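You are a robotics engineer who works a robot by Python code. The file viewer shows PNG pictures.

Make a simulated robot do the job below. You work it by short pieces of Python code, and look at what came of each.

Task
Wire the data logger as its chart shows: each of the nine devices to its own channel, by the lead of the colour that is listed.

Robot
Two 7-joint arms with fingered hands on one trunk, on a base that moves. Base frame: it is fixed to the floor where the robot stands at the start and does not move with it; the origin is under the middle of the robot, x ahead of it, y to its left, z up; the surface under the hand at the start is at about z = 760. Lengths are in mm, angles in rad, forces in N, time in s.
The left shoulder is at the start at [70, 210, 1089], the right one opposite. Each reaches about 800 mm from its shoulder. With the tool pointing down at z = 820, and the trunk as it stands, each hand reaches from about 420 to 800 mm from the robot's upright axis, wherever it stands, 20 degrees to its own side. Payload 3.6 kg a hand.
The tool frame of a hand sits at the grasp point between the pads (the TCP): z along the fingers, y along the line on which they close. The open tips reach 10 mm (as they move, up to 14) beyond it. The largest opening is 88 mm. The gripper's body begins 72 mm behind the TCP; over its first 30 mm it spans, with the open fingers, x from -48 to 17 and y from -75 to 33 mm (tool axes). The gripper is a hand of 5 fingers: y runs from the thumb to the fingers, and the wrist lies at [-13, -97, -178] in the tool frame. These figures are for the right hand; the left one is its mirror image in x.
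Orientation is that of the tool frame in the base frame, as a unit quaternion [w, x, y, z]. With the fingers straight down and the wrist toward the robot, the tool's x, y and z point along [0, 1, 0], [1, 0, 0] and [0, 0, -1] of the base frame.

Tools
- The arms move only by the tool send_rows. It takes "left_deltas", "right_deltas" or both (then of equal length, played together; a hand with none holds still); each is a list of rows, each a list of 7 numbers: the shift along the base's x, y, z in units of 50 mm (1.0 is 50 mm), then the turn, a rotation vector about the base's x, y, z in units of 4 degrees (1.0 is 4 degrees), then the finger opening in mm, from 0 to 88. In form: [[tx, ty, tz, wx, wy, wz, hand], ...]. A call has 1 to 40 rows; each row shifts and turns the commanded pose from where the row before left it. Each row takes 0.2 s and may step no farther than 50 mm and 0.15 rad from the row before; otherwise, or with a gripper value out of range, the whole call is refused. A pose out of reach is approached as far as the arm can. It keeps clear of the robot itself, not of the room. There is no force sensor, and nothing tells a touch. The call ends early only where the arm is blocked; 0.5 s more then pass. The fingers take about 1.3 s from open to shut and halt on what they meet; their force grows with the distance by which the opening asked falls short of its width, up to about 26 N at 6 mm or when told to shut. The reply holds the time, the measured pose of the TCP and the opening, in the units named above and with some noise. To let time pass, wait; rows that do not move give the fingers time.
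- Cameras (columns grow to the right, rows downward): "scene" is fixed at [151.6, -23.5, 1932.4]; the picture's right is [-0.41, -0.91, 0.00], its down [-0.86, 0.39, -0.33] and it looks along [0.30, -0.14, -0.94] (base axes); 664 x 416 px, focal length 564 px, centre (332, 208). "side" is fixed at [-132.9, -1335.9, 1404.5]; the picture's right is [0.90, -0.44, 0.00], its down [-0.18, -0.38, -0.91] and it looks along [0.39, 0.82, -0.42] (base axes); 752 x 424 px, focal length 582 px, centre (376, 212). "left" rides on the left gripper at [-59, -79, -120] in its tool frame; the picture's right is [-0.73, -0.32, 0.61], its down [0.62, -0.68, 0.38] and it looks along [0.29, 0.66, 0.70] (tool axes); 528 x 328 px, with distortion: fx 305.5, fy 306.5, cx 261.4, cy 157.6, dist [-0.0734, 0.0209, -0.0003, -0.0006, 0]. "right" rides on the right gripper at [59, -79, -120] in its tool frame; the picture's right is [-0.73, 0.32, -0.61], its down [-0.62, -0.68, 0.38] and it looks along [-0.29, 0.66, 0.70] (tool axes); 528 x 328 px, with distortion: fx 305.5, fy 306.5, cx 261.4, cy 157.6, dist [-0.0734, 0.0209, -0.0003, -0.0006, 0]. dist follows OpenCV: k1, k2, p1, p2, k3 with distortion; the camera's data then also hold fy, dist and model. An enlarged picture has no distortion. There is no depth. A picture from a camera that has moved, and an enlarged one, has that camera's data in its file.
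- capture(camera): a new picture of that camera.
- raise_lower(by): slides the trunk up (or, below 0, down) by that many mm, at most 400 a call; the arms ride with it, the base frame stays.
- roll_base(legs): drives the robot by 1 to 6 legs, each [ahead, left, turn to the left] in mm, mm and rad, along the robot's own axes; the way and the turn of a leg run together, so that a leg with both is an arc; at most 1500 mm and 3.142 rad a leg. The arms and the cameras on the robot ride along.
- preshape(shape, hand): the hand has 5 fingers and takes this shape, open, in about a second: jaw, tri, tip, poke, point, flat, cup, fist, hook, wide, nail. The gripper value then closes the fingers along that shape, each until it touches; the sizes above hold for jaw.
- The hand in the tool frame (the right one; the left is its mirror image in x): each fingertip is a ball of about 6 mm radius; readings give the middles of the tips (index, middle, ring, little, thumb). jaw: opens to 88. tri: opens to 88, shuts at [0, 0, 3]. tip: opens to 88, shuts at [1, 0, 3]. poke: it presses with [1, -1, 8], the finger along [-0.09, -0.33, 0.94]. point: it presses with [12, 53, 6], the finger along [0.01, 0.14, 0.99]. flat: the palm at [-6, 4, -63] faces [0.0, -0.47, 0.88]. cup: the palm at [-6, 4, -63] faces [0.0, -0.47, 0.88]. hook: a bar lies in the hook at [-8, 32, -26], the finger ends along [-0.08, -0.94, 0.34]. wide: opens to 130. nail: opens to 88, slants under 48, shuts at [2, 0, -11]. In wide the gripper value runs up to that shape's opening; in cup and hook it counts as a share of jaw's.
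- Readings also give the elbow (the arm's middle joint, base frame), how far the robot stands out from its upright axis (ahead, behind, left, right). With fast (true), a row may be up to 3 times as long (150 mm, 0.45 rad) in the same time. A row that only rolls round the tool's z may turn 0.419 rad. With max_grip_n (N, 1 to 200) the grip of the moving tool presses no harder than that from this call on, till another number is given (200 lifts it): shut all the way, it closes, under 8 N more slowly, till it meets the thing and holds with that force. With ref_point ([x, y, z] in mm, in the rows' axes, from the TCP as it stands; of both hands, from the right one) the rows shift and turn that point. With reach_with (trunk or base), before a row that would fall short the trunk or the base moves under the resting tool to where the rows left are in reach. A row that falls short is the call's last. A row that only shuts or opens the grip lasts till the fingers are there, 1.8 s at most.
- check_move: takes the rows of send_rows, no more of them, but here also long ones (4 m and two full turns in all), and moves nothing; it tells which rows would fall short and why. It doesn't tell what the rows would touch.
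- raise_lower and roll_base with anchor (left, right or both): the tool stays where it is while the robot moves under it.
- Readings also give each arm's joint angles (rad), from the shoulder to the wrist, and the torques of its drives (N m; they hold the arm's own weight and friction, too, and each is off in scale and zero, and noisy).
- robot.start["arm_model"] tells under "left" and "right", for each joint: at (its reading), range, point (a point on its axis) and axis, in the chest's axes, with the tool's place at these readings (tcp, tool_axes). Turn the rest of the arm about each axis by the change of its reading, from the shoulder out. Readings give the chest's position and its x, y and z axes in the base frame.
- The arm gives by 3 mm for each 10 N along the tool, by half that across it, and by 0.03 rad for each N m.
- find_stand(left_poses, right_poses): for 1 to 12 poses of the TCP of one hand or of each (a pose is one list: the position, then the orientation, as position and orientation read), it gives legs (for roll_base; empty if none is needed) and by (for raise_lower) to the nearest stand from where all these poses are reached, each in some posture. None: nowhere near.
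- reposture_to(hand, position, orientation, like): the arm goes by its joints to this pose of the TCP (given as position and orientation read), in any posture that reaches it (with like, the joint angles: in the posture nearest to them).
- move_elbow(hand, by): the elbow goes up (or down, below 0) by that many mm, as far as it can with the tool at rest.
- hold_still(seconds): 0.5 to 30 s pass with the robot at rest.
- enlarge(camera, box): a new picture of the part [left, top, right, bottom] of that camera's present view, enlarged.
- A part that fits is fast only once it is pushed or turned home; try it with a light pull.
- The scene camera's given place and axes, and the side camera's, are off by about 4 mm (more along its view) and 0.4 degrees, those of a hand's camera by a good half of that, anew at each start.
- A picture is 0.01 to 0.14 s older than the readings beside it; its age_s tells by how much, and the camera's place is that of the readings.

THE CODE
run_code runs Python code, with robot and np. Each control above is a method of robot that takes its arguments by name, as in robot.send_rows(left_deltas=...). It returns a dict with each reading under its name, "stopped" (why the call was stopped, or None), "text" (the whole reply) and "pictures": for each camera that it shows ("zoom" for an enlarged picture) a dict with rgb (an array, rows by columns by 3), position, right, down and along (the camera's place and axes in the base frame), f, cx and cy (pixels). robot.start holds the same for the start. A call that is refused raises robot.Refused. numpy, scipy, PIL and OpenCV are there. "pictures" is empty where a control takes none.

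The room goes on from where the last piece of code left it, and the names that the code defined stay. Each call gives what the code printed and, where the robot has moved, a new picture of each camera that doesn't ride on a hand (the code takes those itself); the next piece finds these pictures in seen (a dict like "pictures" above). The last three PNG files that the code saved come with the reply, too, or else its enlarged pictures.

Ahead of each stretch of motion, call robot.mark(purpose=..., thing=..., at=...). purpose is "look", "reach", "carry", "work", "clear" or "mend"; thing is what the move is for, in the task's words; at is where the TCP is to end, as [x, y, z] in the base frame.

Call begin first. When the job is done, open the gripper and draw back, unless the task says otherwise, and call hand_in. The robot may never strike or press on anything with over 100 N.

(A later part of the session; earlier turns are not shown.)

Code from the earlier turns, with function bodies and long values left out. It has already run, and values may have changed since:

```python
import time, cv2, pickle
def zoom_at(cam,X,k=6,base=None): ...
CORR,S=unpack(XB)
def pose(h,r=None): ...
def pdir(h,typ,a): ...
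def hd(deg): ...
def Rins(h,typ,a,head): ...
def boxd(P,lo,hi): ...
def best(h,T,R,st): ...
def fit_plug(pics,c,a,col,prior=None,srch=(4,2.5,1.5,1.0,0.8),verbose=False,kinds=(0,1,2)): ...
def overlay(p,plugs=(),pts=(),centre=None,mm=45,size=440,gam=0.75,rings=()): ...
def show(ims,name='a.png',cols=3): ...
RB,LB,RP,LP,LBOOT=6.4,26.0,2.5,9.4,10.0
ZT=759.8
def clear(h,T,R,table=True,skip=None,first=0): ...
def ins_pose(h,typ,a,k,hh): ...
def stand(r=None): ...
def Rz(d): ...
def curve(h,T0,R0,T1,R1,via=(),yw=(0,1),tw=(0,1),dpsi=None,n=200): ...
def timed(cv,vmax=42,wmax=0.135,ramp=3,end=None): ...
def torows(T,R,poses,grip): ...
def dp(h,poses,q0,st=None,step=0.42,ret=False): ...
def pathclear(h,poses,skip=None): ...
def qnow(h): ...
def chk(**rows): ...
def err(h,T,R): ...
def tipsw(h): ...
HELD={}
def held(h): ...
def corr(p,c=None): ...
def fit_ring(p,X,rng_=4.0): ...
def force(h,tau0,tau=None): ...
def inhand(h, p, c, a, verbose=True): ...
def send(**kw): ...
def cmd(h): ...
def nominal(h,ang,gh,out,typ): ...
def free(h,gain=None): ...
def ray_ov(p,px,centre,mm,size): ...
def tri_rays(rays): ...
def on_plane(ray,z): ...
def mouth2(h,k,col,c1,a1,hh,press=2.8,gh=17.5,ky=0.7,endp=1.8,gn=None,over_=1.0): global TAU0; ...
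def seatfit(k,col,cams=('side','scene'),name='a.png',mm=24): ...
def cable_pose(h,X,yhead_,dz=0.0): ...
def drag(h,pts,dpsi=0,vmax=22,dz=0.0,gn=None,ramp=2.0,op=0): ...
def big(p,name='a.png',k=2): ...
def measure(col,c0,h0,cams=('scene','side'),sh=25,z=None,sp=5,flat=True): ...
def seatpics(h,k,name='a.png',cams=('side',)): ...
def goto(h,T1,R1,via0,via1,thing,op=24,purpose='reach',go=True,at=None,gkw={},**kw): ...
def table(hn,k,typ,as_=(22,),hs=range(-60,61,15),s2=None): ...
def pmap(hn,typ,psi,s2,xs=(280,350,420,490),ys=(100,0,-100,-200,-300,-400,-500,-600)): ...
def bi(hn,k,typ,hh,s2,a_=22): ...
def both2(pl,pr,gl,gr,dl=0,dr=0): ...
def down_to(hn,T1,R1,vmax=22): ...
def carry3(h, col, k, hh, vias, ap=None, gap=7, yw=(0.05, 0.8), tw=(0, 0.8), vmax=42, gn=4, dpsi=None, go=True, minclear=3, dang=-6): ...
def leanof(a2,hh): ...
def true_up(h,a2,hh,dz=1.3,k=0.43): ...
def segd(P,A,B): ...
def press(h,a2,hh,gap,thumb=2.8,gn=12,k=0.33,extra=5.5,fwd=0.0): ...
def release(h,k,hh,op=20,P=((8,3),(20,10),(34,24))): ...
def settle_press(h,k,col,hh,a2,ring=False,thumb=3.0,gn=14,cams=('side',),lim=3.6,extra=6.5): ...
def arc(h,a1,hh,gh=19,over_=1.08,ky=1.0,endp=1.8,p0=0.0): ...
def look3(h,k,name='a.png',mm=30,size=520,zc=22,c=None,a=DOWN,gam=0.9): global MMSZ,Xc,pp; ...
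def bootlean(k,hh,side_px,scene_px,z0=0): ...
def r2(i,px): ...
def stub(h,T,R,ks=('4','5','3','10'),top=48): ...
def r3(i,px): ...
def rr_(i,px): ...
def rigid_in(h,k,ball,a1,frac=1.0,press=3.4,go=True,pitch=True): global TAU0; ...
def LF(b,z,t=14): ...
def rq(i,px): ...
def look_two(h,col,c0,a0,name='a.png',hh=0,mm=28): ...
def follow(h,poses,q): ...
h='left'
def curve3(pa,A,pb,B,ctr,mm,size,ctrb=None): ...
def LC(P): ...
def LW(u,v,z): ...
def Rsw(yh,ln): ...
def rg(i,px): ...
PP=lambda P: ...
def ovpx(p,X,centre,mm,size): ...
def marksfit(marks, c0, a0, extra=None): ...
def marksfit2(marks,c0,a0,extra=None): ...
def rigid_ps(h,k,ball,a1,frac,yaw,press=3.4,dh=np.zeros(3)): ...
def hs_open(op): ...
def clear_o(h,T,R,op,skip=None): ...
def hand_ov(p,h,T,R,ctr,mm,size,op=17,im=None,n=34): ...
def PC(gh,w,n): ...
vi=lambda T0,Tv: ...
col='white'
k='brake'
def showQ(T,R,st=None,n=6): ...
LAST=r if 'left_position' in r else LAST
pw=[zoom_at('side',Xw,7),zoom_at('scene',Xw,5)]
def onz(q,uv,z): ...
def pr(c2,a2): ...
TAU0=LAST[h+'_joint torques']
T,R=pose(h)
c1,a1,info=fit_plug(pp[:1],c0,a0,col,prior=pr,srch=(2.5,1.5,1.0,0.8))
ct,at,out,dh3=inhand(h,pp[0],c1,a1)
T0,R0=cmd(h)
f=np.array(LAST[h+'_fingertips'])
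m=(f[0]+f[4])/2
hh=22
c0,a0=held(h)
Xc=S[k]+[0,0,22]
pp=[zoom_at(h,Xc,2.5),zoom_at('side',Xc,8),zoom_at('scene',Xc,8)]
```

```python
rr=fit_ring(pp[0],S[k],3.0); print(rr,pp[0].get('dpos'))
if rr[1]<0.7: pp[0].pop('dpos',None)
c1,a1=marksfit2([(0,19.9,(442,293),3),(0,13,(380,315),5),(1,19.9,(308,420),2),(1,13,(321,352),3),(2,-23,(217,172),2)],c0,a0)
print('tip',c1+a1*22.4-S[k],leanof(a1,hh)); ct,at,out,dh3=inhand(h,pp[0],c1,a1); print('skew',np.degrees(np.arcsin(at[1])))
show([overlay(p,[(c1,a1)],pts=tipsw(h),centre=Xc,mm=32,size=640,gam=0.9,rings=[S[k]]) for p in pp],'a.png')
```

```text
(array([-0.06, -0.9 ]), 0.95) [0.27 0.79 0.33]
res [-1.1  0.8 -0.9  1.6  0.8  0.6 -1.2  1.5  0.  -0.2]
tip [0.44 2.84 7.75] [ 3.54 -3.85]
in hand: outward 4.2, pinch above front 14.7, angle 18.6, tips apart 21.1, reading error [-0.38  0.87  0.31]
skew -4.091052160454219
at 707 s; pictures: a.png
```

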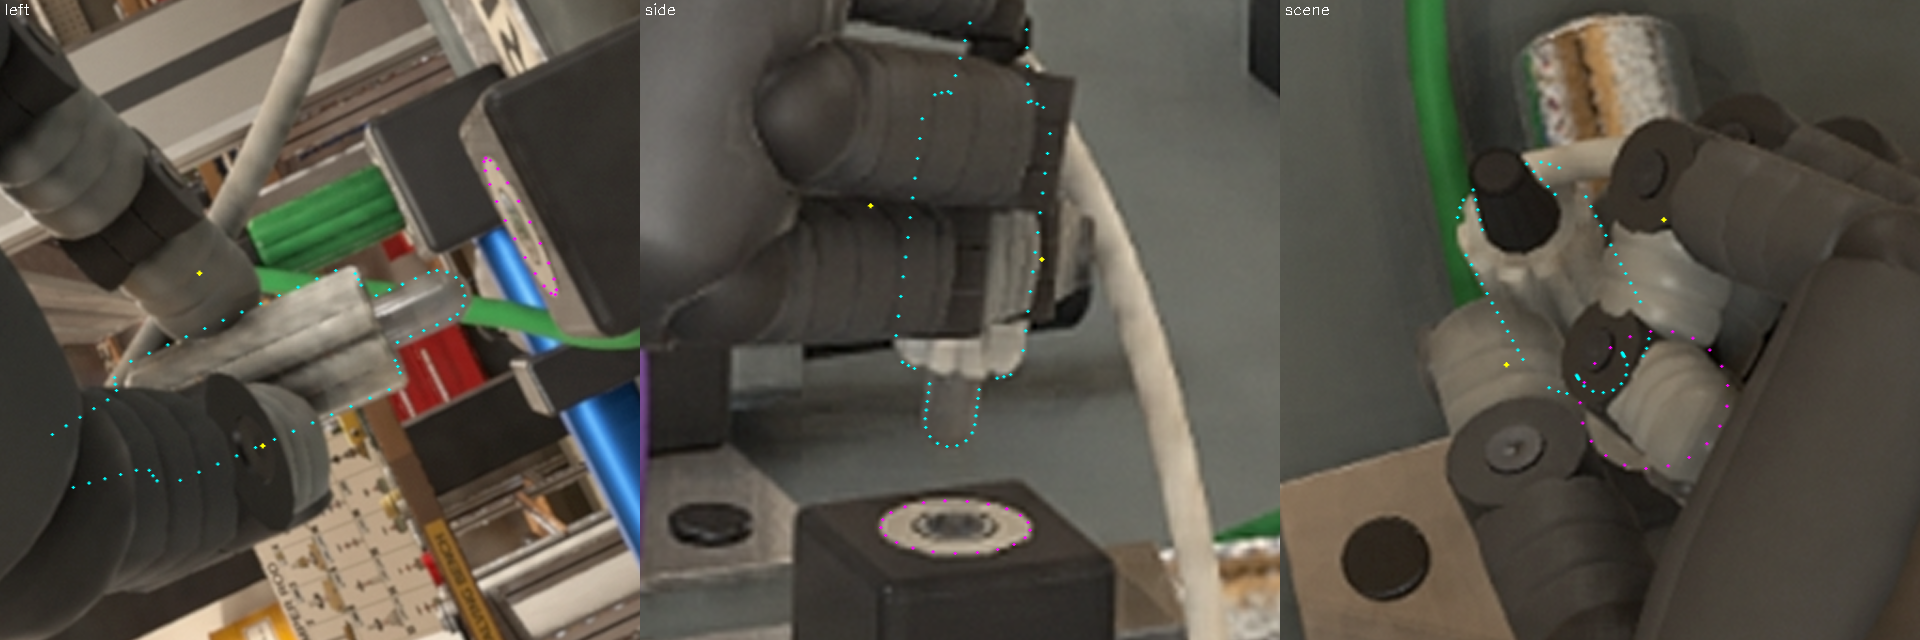

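```python
c1,a1=marksfit2([(0,19.9,(442,301),3),(0,13,(380,325),5),(1,19.9,(308,420),2),(1,13,(321,352),3),(2,-23,(217,172),2)],c1,a1)
print('tip',c1+a1*22.4-S[k],leanof(a1,hh)); ct,at,out,dh3=inhand(h,pp[0],c1,a1); dh=pp[0]['dpos']
T,R=pose(h); tw=[t+dh for t in tipsw(h)]; m=(tw[0]+tw[1])/2; v=c1-m; v=v-(v@a1)*a1; print('outward by ring-corrected pose',v@hd(hh),'left',v@hd(hh+90))
ims=[]
for i,p in enumerate([pp[0],zoom_at('side',m,12),zoom_at('scene',m,12)]):
    im=overlay(p,[(c1,a1)],centre=m,mm=22,size=640,gam=0.65)
    for X in tw+[c1+a1*((m-c1)@a1)]:
        u=ovpx(p,X,m,22,640); rr_=np.linalg.norm(ovpx(p,X+corr(p)['right']*6.2,m,22,640)-u); cv2.circle(im,(int(u[0]),int(u[1])),int(rr_),(255,255,0),1,cv2.LINE_AA); cv2.circle(im,(int(u[0]),int(u[1])),2,(255,255,0),-1)
    ims.append(im)
show(ims,'a.png')
```

```text
res [-0.  -0.  -0.4  0.5  0.7 -0.4 -1.2  1.  -0.  -0.1]
tip [0.78 3.46 7.71] [ 2.89 -4.42]
in hand: outward 4.9, pinch above front 14.7, angle 19.3, tips apart 21.1, reading error [-0.82  0.92  0.29]
outward by ring-corrected pose 3.9217810039637815 left 0.5319978898965547
at 707 s; pictures: a.png
```

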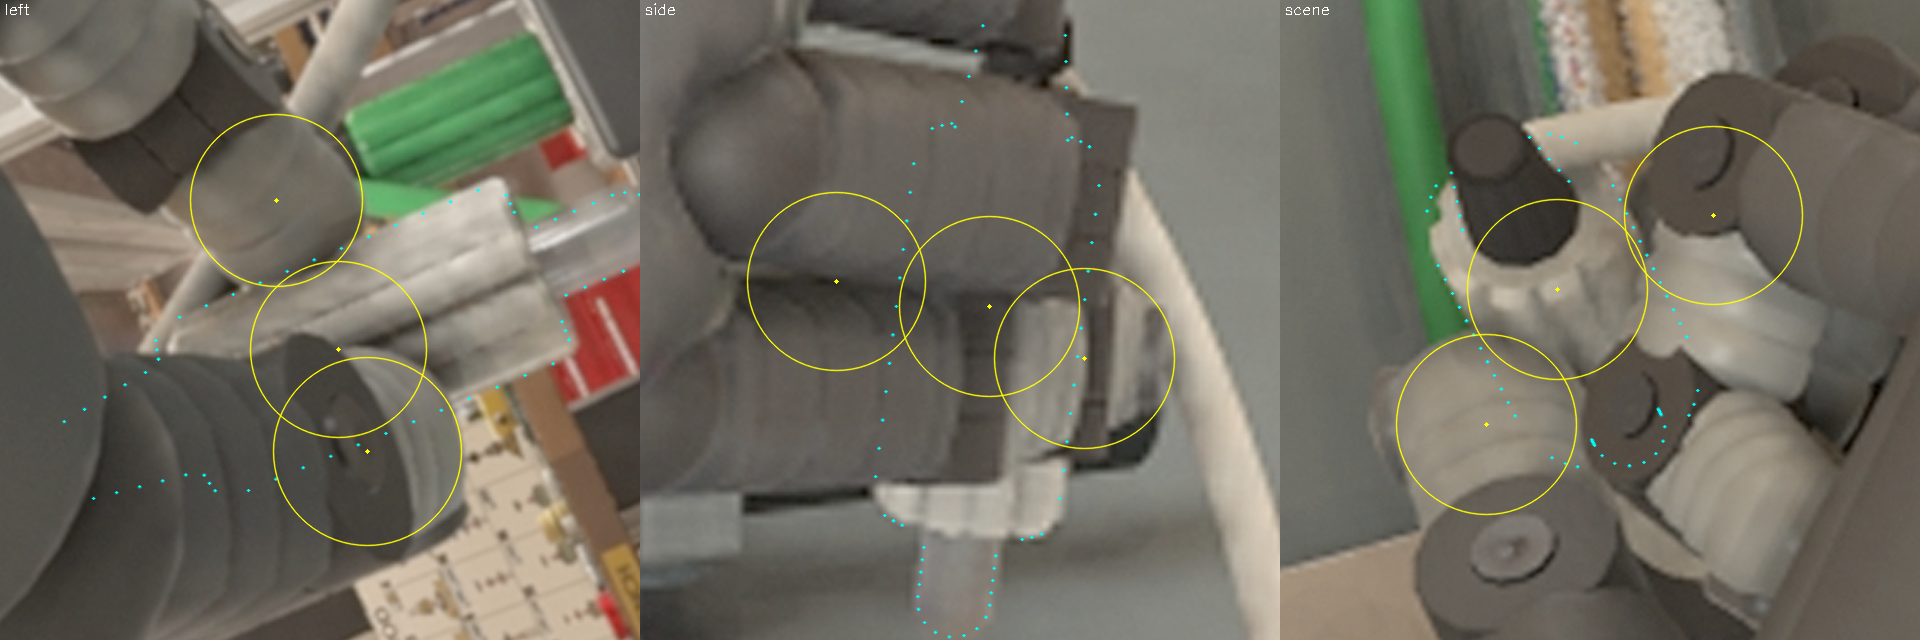

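```python
Xw=S[k]+[-5,5,5]; u=hd(-7.2); v=hd(82.8)
for i,px in ((1,(368,468)),(1,(535,425)),(1,(333,320)),(1,(500,280)),(0,(395,478)),(0,(340,425)),(0,(551,457))):
    X=on_plane(ray_ov(pw[i],px,Xw,60,800),S[k][2]-0.5)-S[k]; print(i,px,round(X@u,1),round(X@v,1))
for i,px in ((0,(393,610)),(0,(548,610))):
    for z in (ZT+2,ZT+4): X=on_plane(ray_ov(pw[i],px,Xw,60,800),z)-S[k]; print('foot',z-ZT,round(X@u,1),round(X@v,1))
T0,R0=cmd(h); HELD[h]=(ct,at); print(ct,at,pose(h)[0]+dh-T0)
for hh2 in (-3,3,8):
    Rp=Rins(h,'I',35,hh2); print(hh2,best(h,S[k]-u*24+[0,0,3],Rp,stand()),clear(h,S[k]-u*27+[0,0,4],Rp),best(h,ins_pose(h,'I',24,k,hh2)[0]-[0,0,8],Rins(h,'I',24,hh2),stand()))
```

```text
1 (368, 468) -12.5 12.0
1 (535, 425) -12.9 -13.4
1 (333, 320) 12.5 12.3
1 (500, 280) 11.6 -13.3
0 (395, 478) -13.0 -12.5
0 (340, 425) -12.5 11.0
0 (551, 457) 12.2 -12.1
foot 2.0 -9.0 -3.1
foot 4.0 -10.9 -7.8
foot 2.0 13.0 -10.8
foot 4.0 11.0 -15.5
[-0.49 -0.99  8.87] [-0.94 -0.08  0.33] [ 0.76  0.9  -0.62]
-3 0.6320129341012259 (5.1, 'dev', 0) -1
3 0.768803590897757 (3.8, 'dev', 0) 0.5489497659259148
8 0.8569877062473154 (2.8, 'dev', 0) 0.6781842907934414
at 707 s; pictures: none, as the robot has not moved
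```

```python
hh2=3; t=np.radians(15); d2=hd(hh2); Rp=Rins(h,'I',19.3+15,hh2); T,R=pose(h); dtrue=T+dh-T0
Gt=R.T@(c1-a1*(14.7-13)-(T+dh)); att=R.T@a1; print(Gt,att)
nn=-(np.cos(t)*u-np.sin(t)*np.array([0,0,1.])); edge=S[k]-u*12.6+[0,0,-0.5]; Gc=edge+nn*6.4; Tpre=Gc+nn*3.5-Rp@Gt-dtrue
ps=timed(curve(h,T0,R0,Tpre,Rp,via=[T0-u*24+[0,0,2],Tpre-u*3+[0,0,16]],yw=(0,0.8),tw=(0,0.8)),vmax=11,wmax=0.11,ramp=1.6,end=2)
def plugblock(T,R):
    G=T+dtrue+R@Gt; a_=R@att; ss=np.arange(-11,22,1.); P=G+np.outer(ss,a_); rad=np.where(ss<=14.7,6.4,2.5); Q=(P-S[k])@np.c_[u,v,[0,0,1]]
    return round(float((boxd(Q,np.array([-12.8,-12.8,-28]),np.array([12.8,12.8,0]))-rad).min()),1),round(float(P[-1,2]-2.5-ZT),1)
print(len(ps),[plugblock(*p) for p in ps],pathclear(h,ps)); rows=torows(T0,R0,ps,0); s=chk(**{h+'_deltas':rows}); print(s)
if s.endswith('every row is in reach') and min(plugblock(*p)[0] for p in ps)>2:
    robot.mark(purpose='mend',thing='white plug, slipped outward in the grip',at=Tpre.round(0).tolist())
    send(**{h+'_deltas':rows},max_grip_n=2.5); err(h,Tpre,Rp); free(h); T,R=pose(h); f=LAST[h+'_fingertips']; print(f[0],f[4])
    c0=Tpre+dtrue+Rp@(Gt+att*1.7); a0=Rp@att; Xc=Gc.copy(); pp=[zoom_at(h,Xc,2.5),zoom_at('side',Xc,8),zoom_at('scene',Xc,8)]; MMSZ=(32,640)
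    show([overlay(p,[(c0,a0)],pts=tipsw(h),centre=Xc,mm=32,size=640,gam=0.8,rings=[S[k]]) for p in pp],'a.png')
```

```text
[ 0.71 -1.38  7.44] [-0.94 -0.08  0.33]
7 [(8.5, 36.1), (7.0, 34.5), (7.3, 31.3), (7.3, 26.9), (7.0, 19.2), (4.7, 10.5), (3.2, 6.9)] (6.5, 'dev', 0, 6)
every row is in reach
left t=708.4 pos err [-1.66  0.56  1.34] rot err deg [-0.02  0.01 -0.03] open 1.4 q [ 0.62  0.86 -1.67  0.88 -2.36 -0.68  2.4 ] m=0.50 chest z 1338.6
reading - commanded [-1.66  0.56  1.34] [-0.02  0.01 -0.03]
[-1.1, 8.0, 3.5] [-0.2, -11.4, 3.1]
at 708 s; pictures: scene, side, a.png
```

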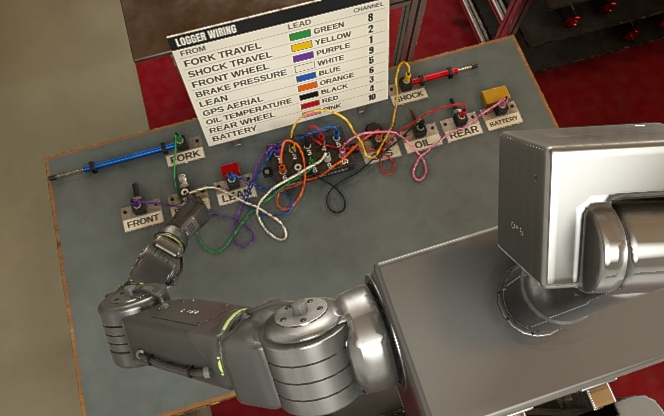

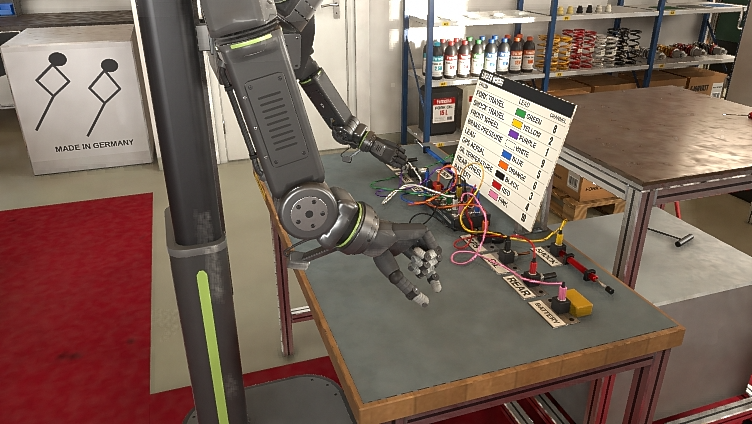

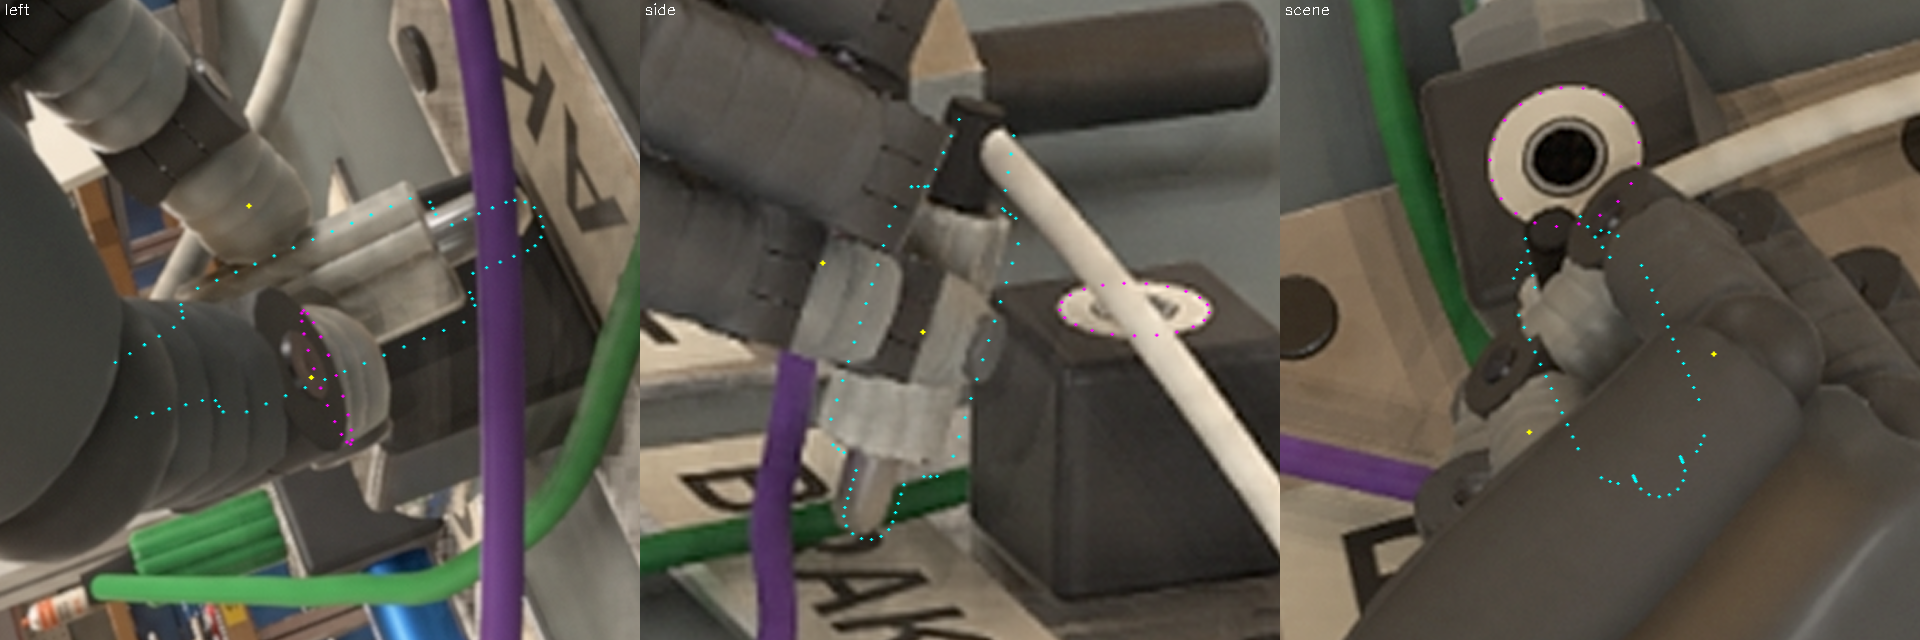

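```python
c1,a1=marksfit2([(1,19.9,(219,508),2),(1,13,(244,435),4),(1,-23,(335,108),2),(2,-23,(272,231),2),(0,13,(432,248),14)],c0,a0)
ct,at,out,dh3=inhand(h,pp[0],c1,a1); gh=13+(ct-(np.array(f[0])+f[4])/2)@at; G=c1-a1*(gh-13); print('G',((G-S[k])@np.c_[u,v,[0,0,1]]).round(1),leanof(a1,-7.2),'tip above table',(c1+a1*22.4)[2]-ZT)
e0=edge+v*((G-edge)@v); s_=(e0-G)@a1; print('edge along the plug from the pinch (+ toward pin) %.1f'%s_,'gap %.1f'%(np.linalg.norm(e0-G-a1*s_)-6.4))
show([overlay(p,[(c1,a1)],pts=[edge,edge+v*12,edge-v*12,G],centre=Xc,mm=32,size=640,gam=0.8,rings=[S[k]]) for p in pp],'a.png')
```

```text
res [ 0.6 -0.7 -1.4  2.  -0.1 -0.2  0.  -0.3  0.4 -0. ]
in hand: outward 5.0, pinch above front 15.3, angle 19.8, tips apart 19.4, reading error [ 0.57 -0.28 -0.09]
G [-23.4  -0.4   3.9] [14.76 -1.45] tip above table 7.635659106128401
edge along the plug from the pinch (+ toward pin) 1.5 gap 5.2
at 708 s; pictures: a.png
```

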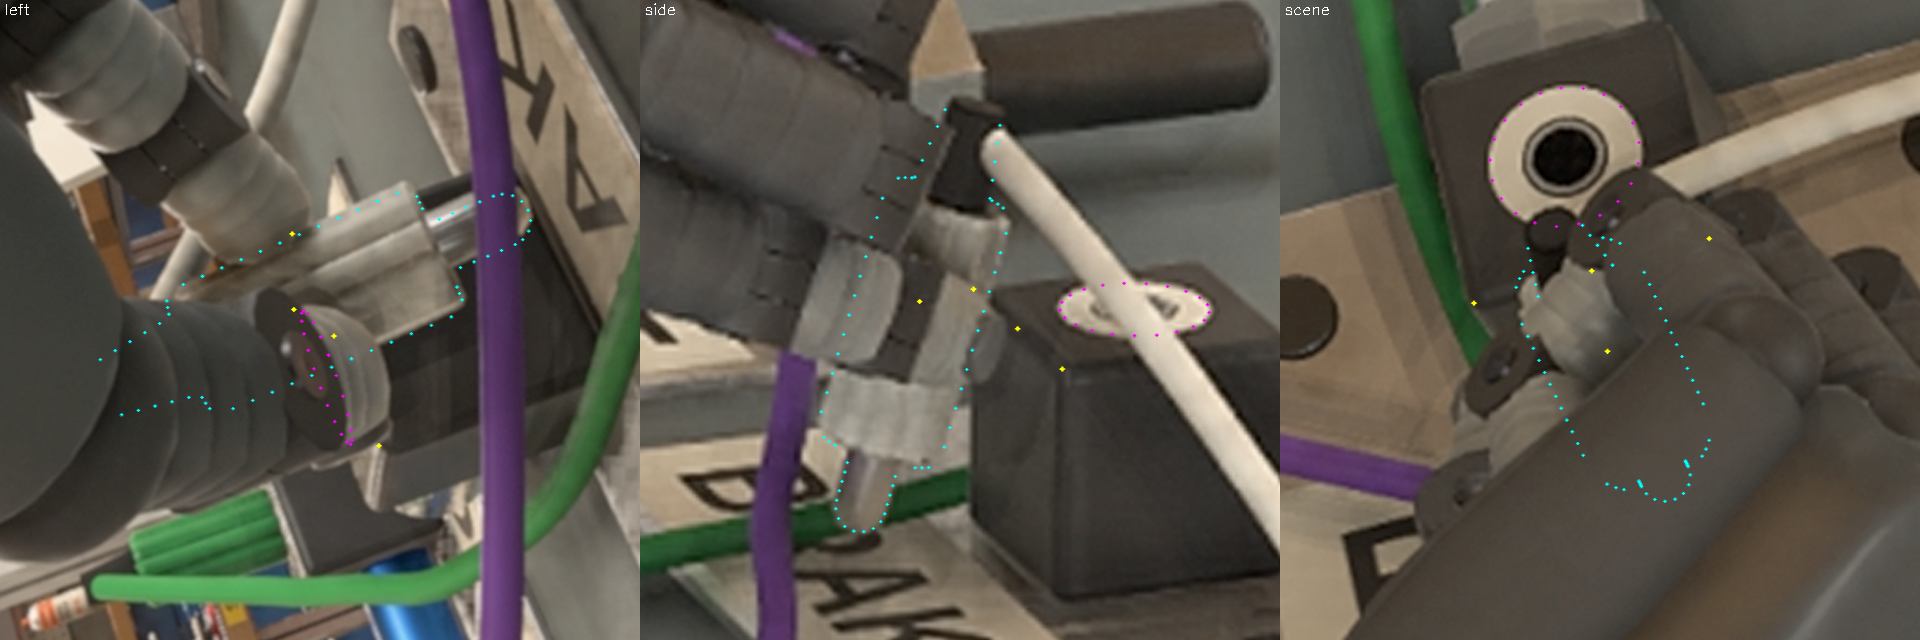

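```python
T0,R0=cmd(h); TAU0=LAST[h+'_joint torques']; b0=-v*4.5+a1*1.4
ds=[b0*0.7-nn*2.2,b0-nn*5.0,b0-nn*7.2,b0-nn*9.2,b0-nn*11.0,b0-nn*12.5,b0-nn*12.5]
send(**{h+'_deltas':torows(T0,R0,[(T0+x,R0) for x in ds],0)},max_grip_n=1.2); f=LAST[h+'_fingertips']; print('F',force(h,TAU0),f[0],f[4],pose(h)[0]-cmd(h)[0])
c0=c1+b0-nn*5.2; a0=a1.copy(); Xc=Gc-v*4.5; pp=[zoom_at(h,Xc,2.5),zoom_at('side',Xc,8),zoom_at('scene',Xc,8)]
show([overlay(p,[(c0,a0)],pts=tipsw(h),centre=Xc,mm=32,size=640,gam=0.8,rings=[S[k]]) for p in pp],'a.png')
```

```text
F [11.77 -0.45 -2.22] [-1.1, 8.0, 3.5] [-0.7, -12.2, 3.2] [-6.51  1.82  2.29]
at 710 s; pictures: scene, side, a.png
```

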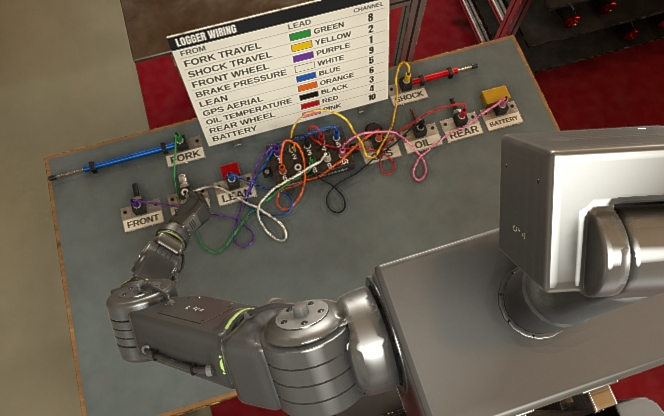

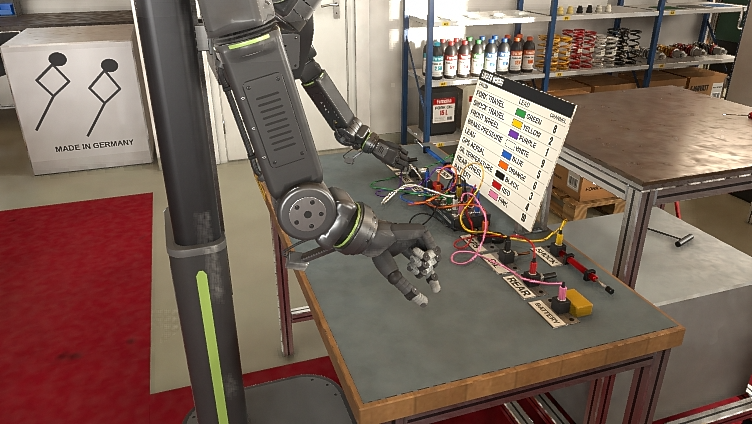

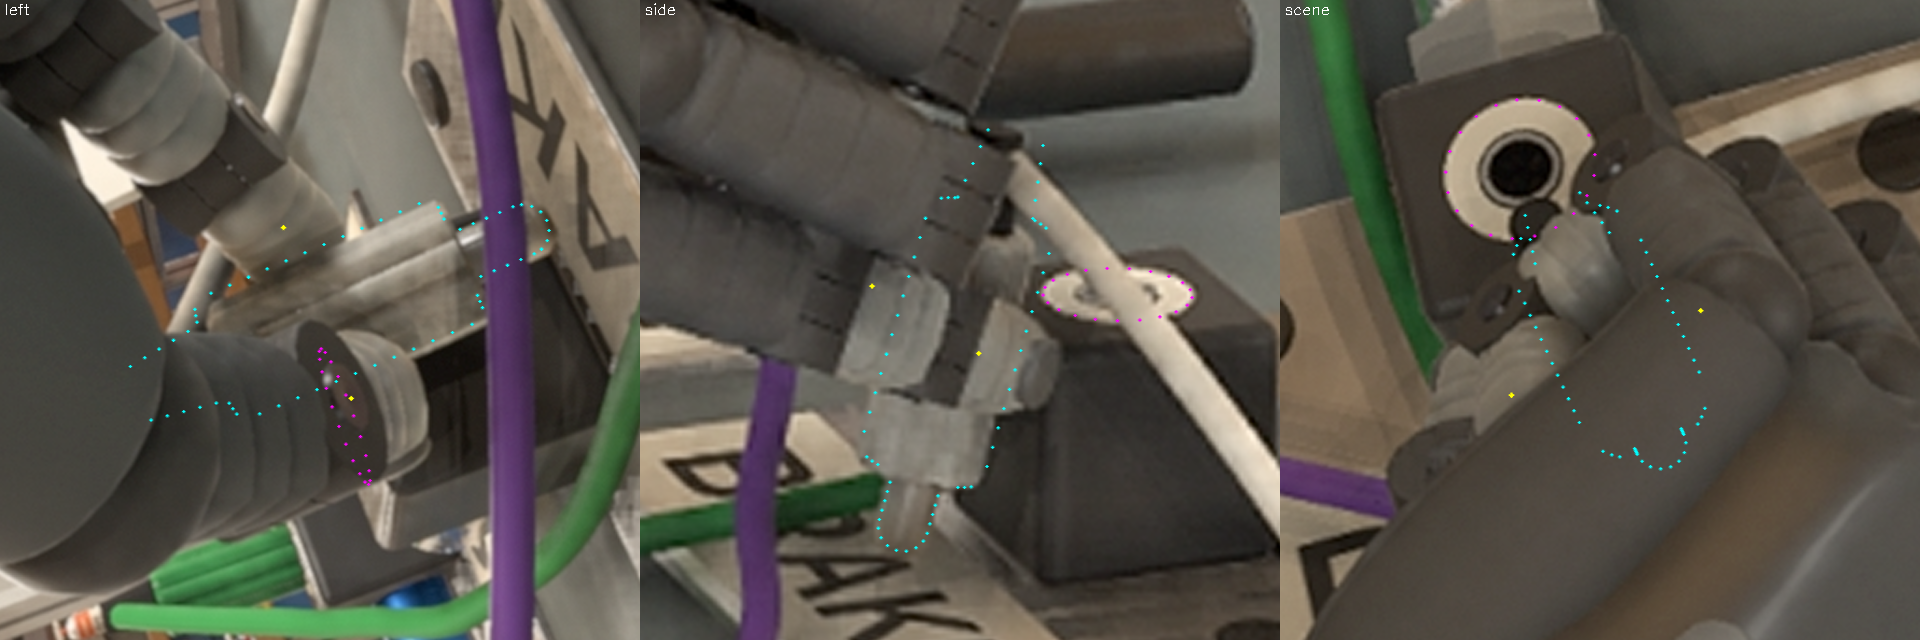

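```python
c1,a1=marksfit2([(1,19.9,(266,524),2),(1,13,(285,455),5),(1,-23,(357,133),4),(2,-23,(257,221),2),(0,13,(463,262),14)],c0,a0)
ct,at,out,dh3=inhand(h,pp[0],c1,a1); gh=13+(ct-(np.array(f[0])+f[4])/2)@at; G=c1-a1*(gh-13); B=np.c_[u,v,[0,0,1]]; print('G',((G-S[k])@B).round(1),leanof(a1,-7.2),'tip above table',(c1+a1*22.4)[2]-ZT)
print([((t_+dh3-S[k])@B).round(1) for t_ in tipsw(h)],[((t_-S[k])@B).round(1) for t_ in tipsw(h)])
T0,R0=cmd(h); print('commanded tips',[((T0+R0@np.array(f[i])-S[k])@B).round(1) for i in (0,4)])
```

```text
res [ 0.2  0.2 -0.9  1.2 -0.6 -1.3  0.3 -0.5  1.   1.4]
in hand: outward 5.9, pinch above front 15.8, angle 24.6, tips apart 20.2, reading error [-1.93  0.93  0.32]
G [-18.8  -2.7   1. ] [10.31 -2.97] tip above table 3.826357838231729
[array([-22.8, -13.7,   1.8]), array([-26.4,   6.2,   2.3])] [array([-20.7, -14.4,   1.4]), array([-24.4,   5.5,   2. ])]
commanded tips [array([-14.1, -15.4,  -0.9]), array([-17.7,   4.5,  -0.4])]
at 710 s; pictures: none, as the robot has not moved
```

```python
T0,R0=cmd(h); mt=(np.array(f[0])+f[4])/2; mc=T0+R0@mt; ps=[]
for s_ in (0.5,1.0):
    Rr=Rz(-5.5*s_); ps.append((mc+Rr@(T0-mc)+(-u*1.3+v*0.8+[0,0,0.2])*s_,Rr@R0))
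rows=torows(T0,R0,ps,11.5); s=chk(**{h+'_deltas':rows}); assert s.endswith('every row is in reach'),s
send(**{h+'_deltas':rows},max_grip_n=4); f=LAST[h+'_fingertips']; print('F',force(h,TAU0),f[0],f[4],pose(h)[0]-cmd(h)[0],[((t_-S[k])@B).round(1) for t_ in tipsw(h)])
c0,a0=c1.copy(),a1.copy(); pp=[zoom_at(h,Xc,2.5),zoom_at('side',Xc,8),zoom_at('scene',Xc,8)]
show([overlay(p,[(c0,a0)],pts=tipsw(h),centre=Xc,mm=32,size=640,gam=0.8,rings=[S[k]]) for p in pp],'a.png')
```

```text
F [ 2.98  0.18 -0.53] [0.8, 12.4, 3.4] [-0.5, -16.1, 2.7] [-1.62  0.05 -0.01] [array([-16.5, -19.1,   1. ]), array([-20.3,   9.2,   0.3])]
at 711 s; pictures: scene, side, a.png
```

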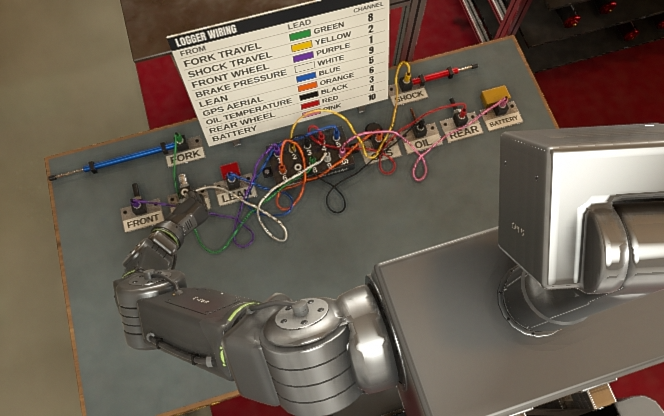

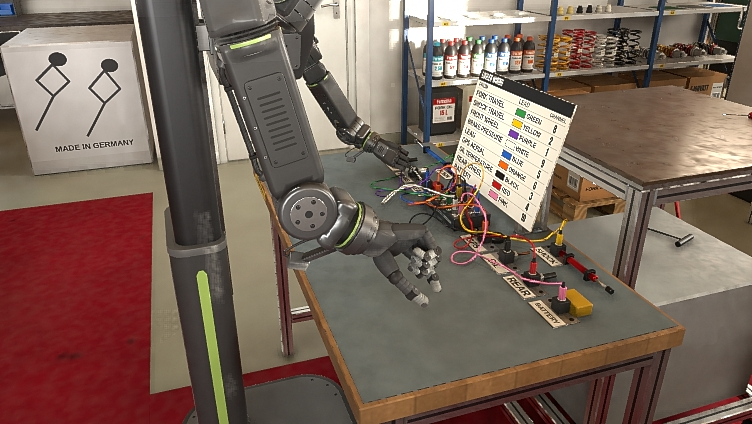

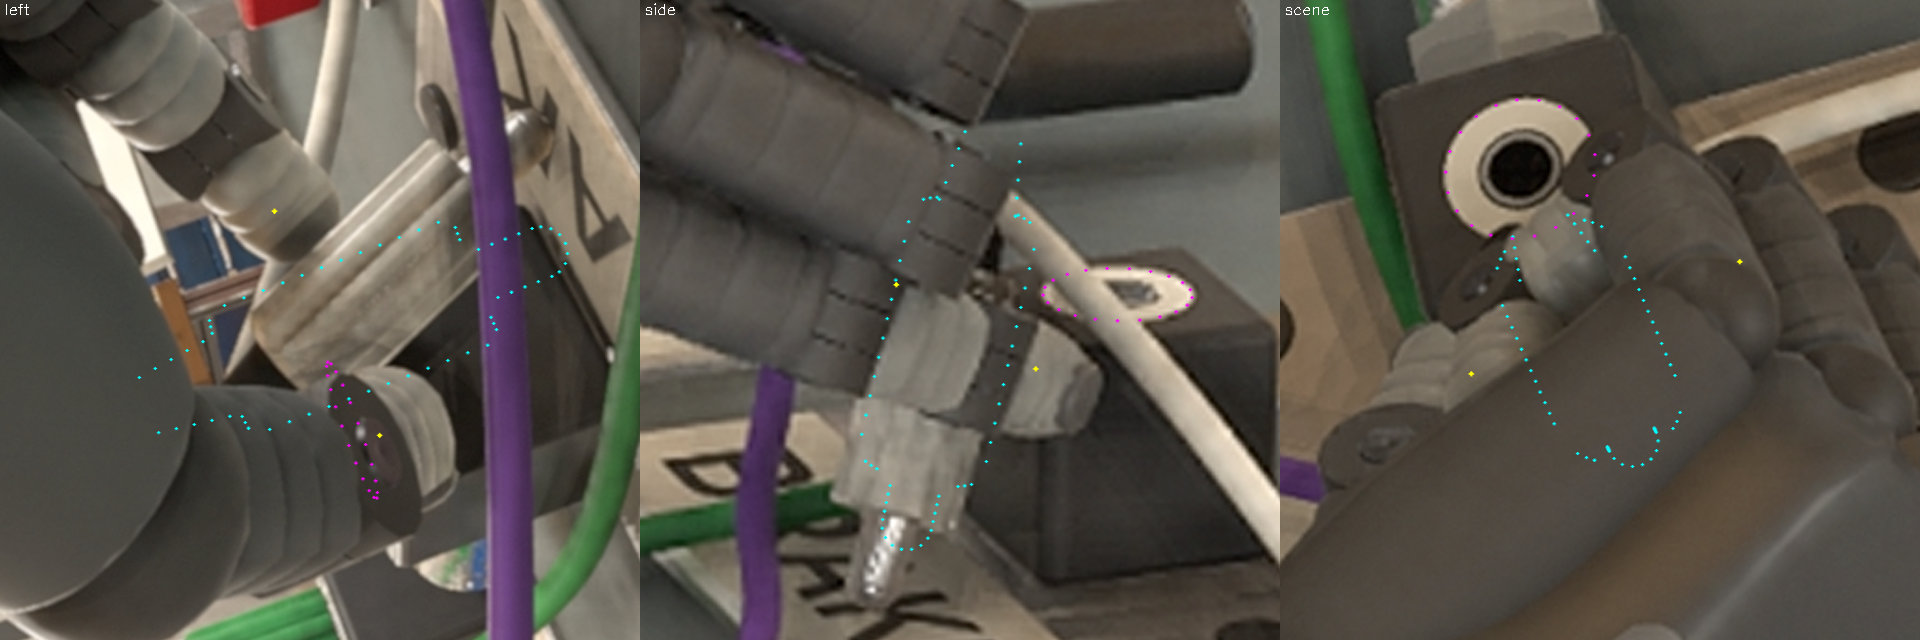

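```python
c1,a1=marksfit2([(1,19.9,(232,583),2),(1,13,(255,508),5),(0,19.9,(525,135),4),(0,13,(468,180),8),(0,-13,(292,350),8)],c0,a0)
print('c',((c1-S[k])@B).round(1),'a',(a1@B).round(2),leanof(a1,-7.2),'ball above table',(c1+a1*19.9)[2]-ZT)
c2,a2,info=fit_plug(pp[:2],c1,a1,col,srch=(1.5,1.0,0.8)); print('c',((c2-S[k])@B).round(1),'a',(a2@B).round(2),info)
for t_ in tipsw(h):
    w_=t_-c1; al=w_@a1; print('tip: gh %.1f dist %.1f'%(13-al,np.linalg.norm(w_-al*a1)),((w_-al*a1)@B).round(1))
show([overlay(p,[(c1,a1)],pts=tipsw(h),centre=Xc,mm=32,size=640,gam=0.8,rings=[S[k]]) for p in pp],'a.png')
```

```text
res [-0.1 -0.5  0.2  1.8 -0.1 -0.2  0.7  0.2 -1.   0.7]
c [-21.4  -6.4  -5.9] a [-0.44 -0.21 -0.87] [25.34 12.14] ball above table 4.3926257414458405
c [-22.   -5.5  -6. ] a [-0.44 -0.25 -0.86] [32, 16]
tip: gh 18.4 dist 14.3 [  2.4 -13.9   2.1]
tip: gh 22.1 dist 14.0 [-3.  13.6 -1.8]
at 711 s; pictures: a.png
```

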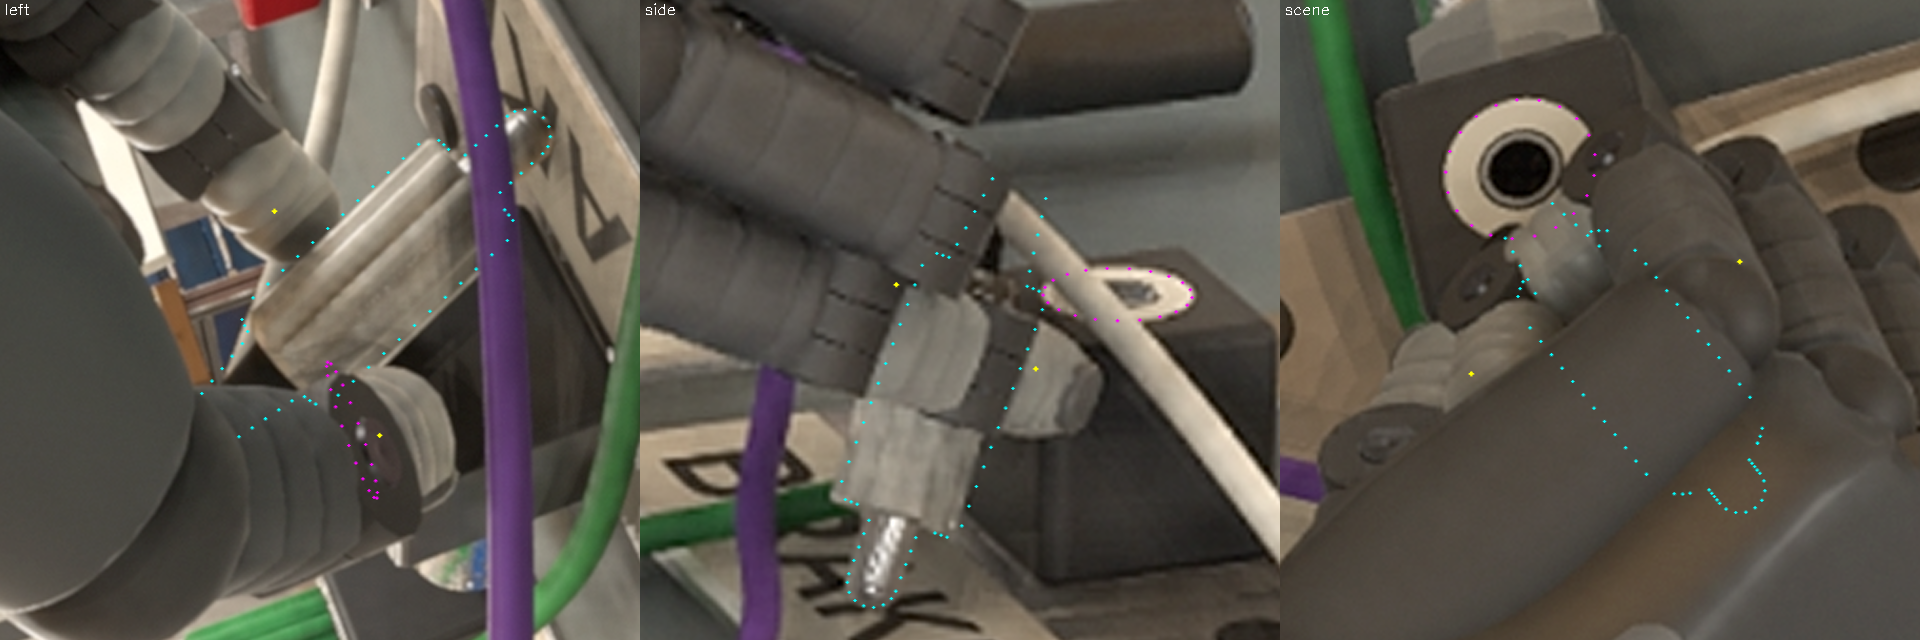

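```python
T0,R0=cmd(h); dm=a1*1.6+u*0.2
send(**{h+'_deltas':torows(T0,R0,[(T0+dm,R0)],11.5)+[[0,0,0,0,0,0,0]]},max_grip_n=4); f=LAST[h+'_fingertips']; print('F',force(h,TAU0),f[0],f[4],pose(h)[0]-cmd(h)[0],[((t_-S[k])@B).round(1) for t_ in tipsw(h)])
c0,a0=c1.copy(),a1.copy(); pp=[zoom_at(h,Xc,2.5),zoom_at('side',Xc,8),zoom_at('scene',Xc,8)]
show([overlay(p,[(c0,a0)],pts=tipsw(h),centre=Xc,mm=32,size=640,gam=0.8,rings=[S[k]]) for p in pp],'a.png')
```

```text
F [ 4.26 -1.21 -1.63] [-0.7, 6.3, 3.5] [0.0, -13.8, 2.5] [-2.77  1.52  1.39] [array([-19.6, -12.1,  -0.3]), array([-21.8,   7.9,   0.8])]
at 712 s; pictures: scene, side, a.png
```

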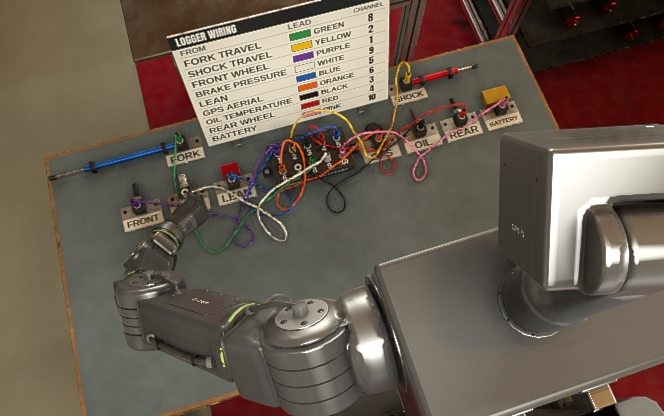

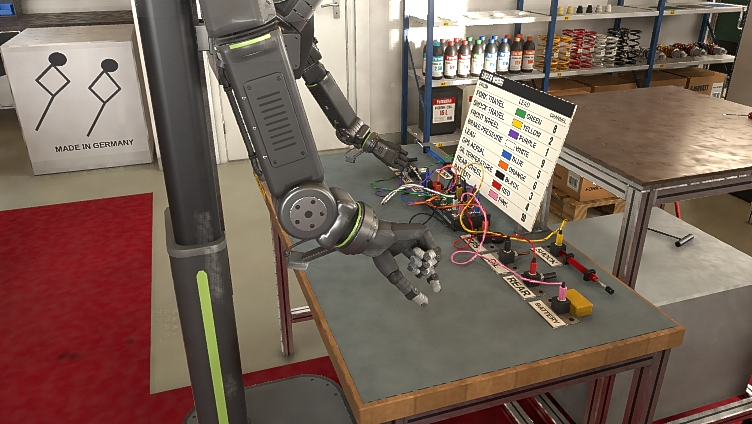

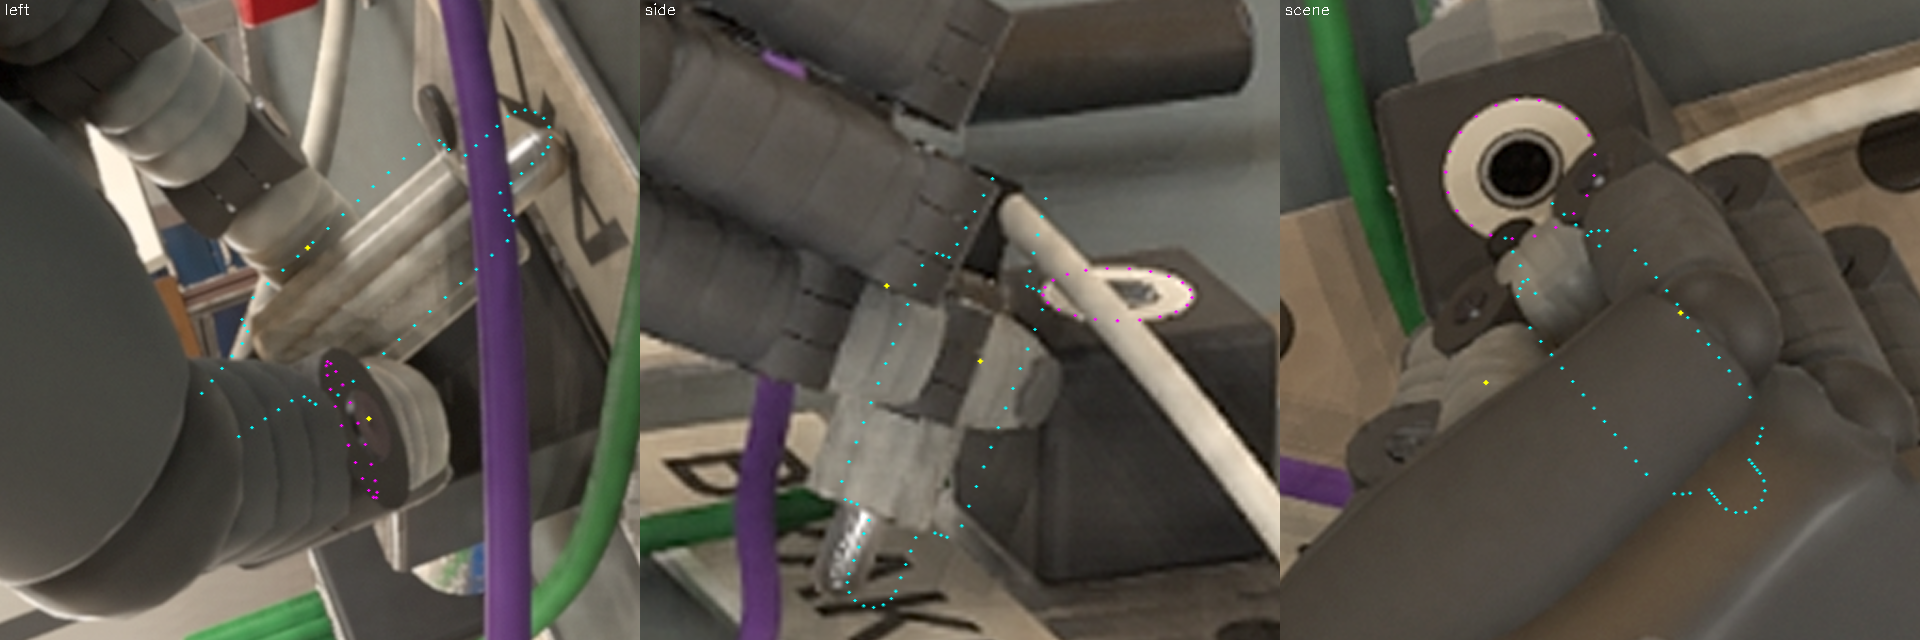

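```python
c1,a1=marksfit2([(1,19.9,(198,570),2),(1,13,(226,502),5),(1,-23,(358,190),5),(2,-23,(233,237),3),(0,19.9,(540,160),8),(0,-13,(285,355),12)],c0,a0)
print('c',((c1-S[k])@B).round(1),'a',(a1@B).round(2),leanof(a1,-7.2),'ball above table',(c1+a1*19.9)[2]-ZT)
for t_ in tipsw(h):
    w_=t_-c1; al=w_@a1; print('tip: gh %.1f dist %.1f'%(13-al,np.linalg.norm(w_-al*a1)),((w_-al*a1)@B).round(1))
ct,at,out,dh3=inhand(h,pp[0],c1,a1); print('skew',np.degrees(np.arcsin(at[1])))
show([overlay(p,[(c1,a1)],pts=tipsw(h),centre=Xc,mm=32,size=640,gam=0.8,rings=[S[k]]) for p in pp],'a.png')
```

```text
res [-0.3  0.9 -0.6  1.2  0.1 -3.4  0.2 -0.9  0.7 -0.5  0.2  0.8]
c [-23.4  -3.6  -5.8] a [-0.44 -0.15 -0.88] [25.44  8.43] ball above table 4.240980389445895
tip: gh 18.2 dist 9.5 [ 1.5 -9.3  0.8]
tip: gh 21.2 dist 10.5 [-2.1 10.2 -0.7]
in hand: outward -0.5, pinch above front 19.9, angle 6.9, tips apart 20.1, reading error [ 0.8  -0.5  -0.16]
skew 6.2589021527749695
at 712 s; pictures: a.png
```

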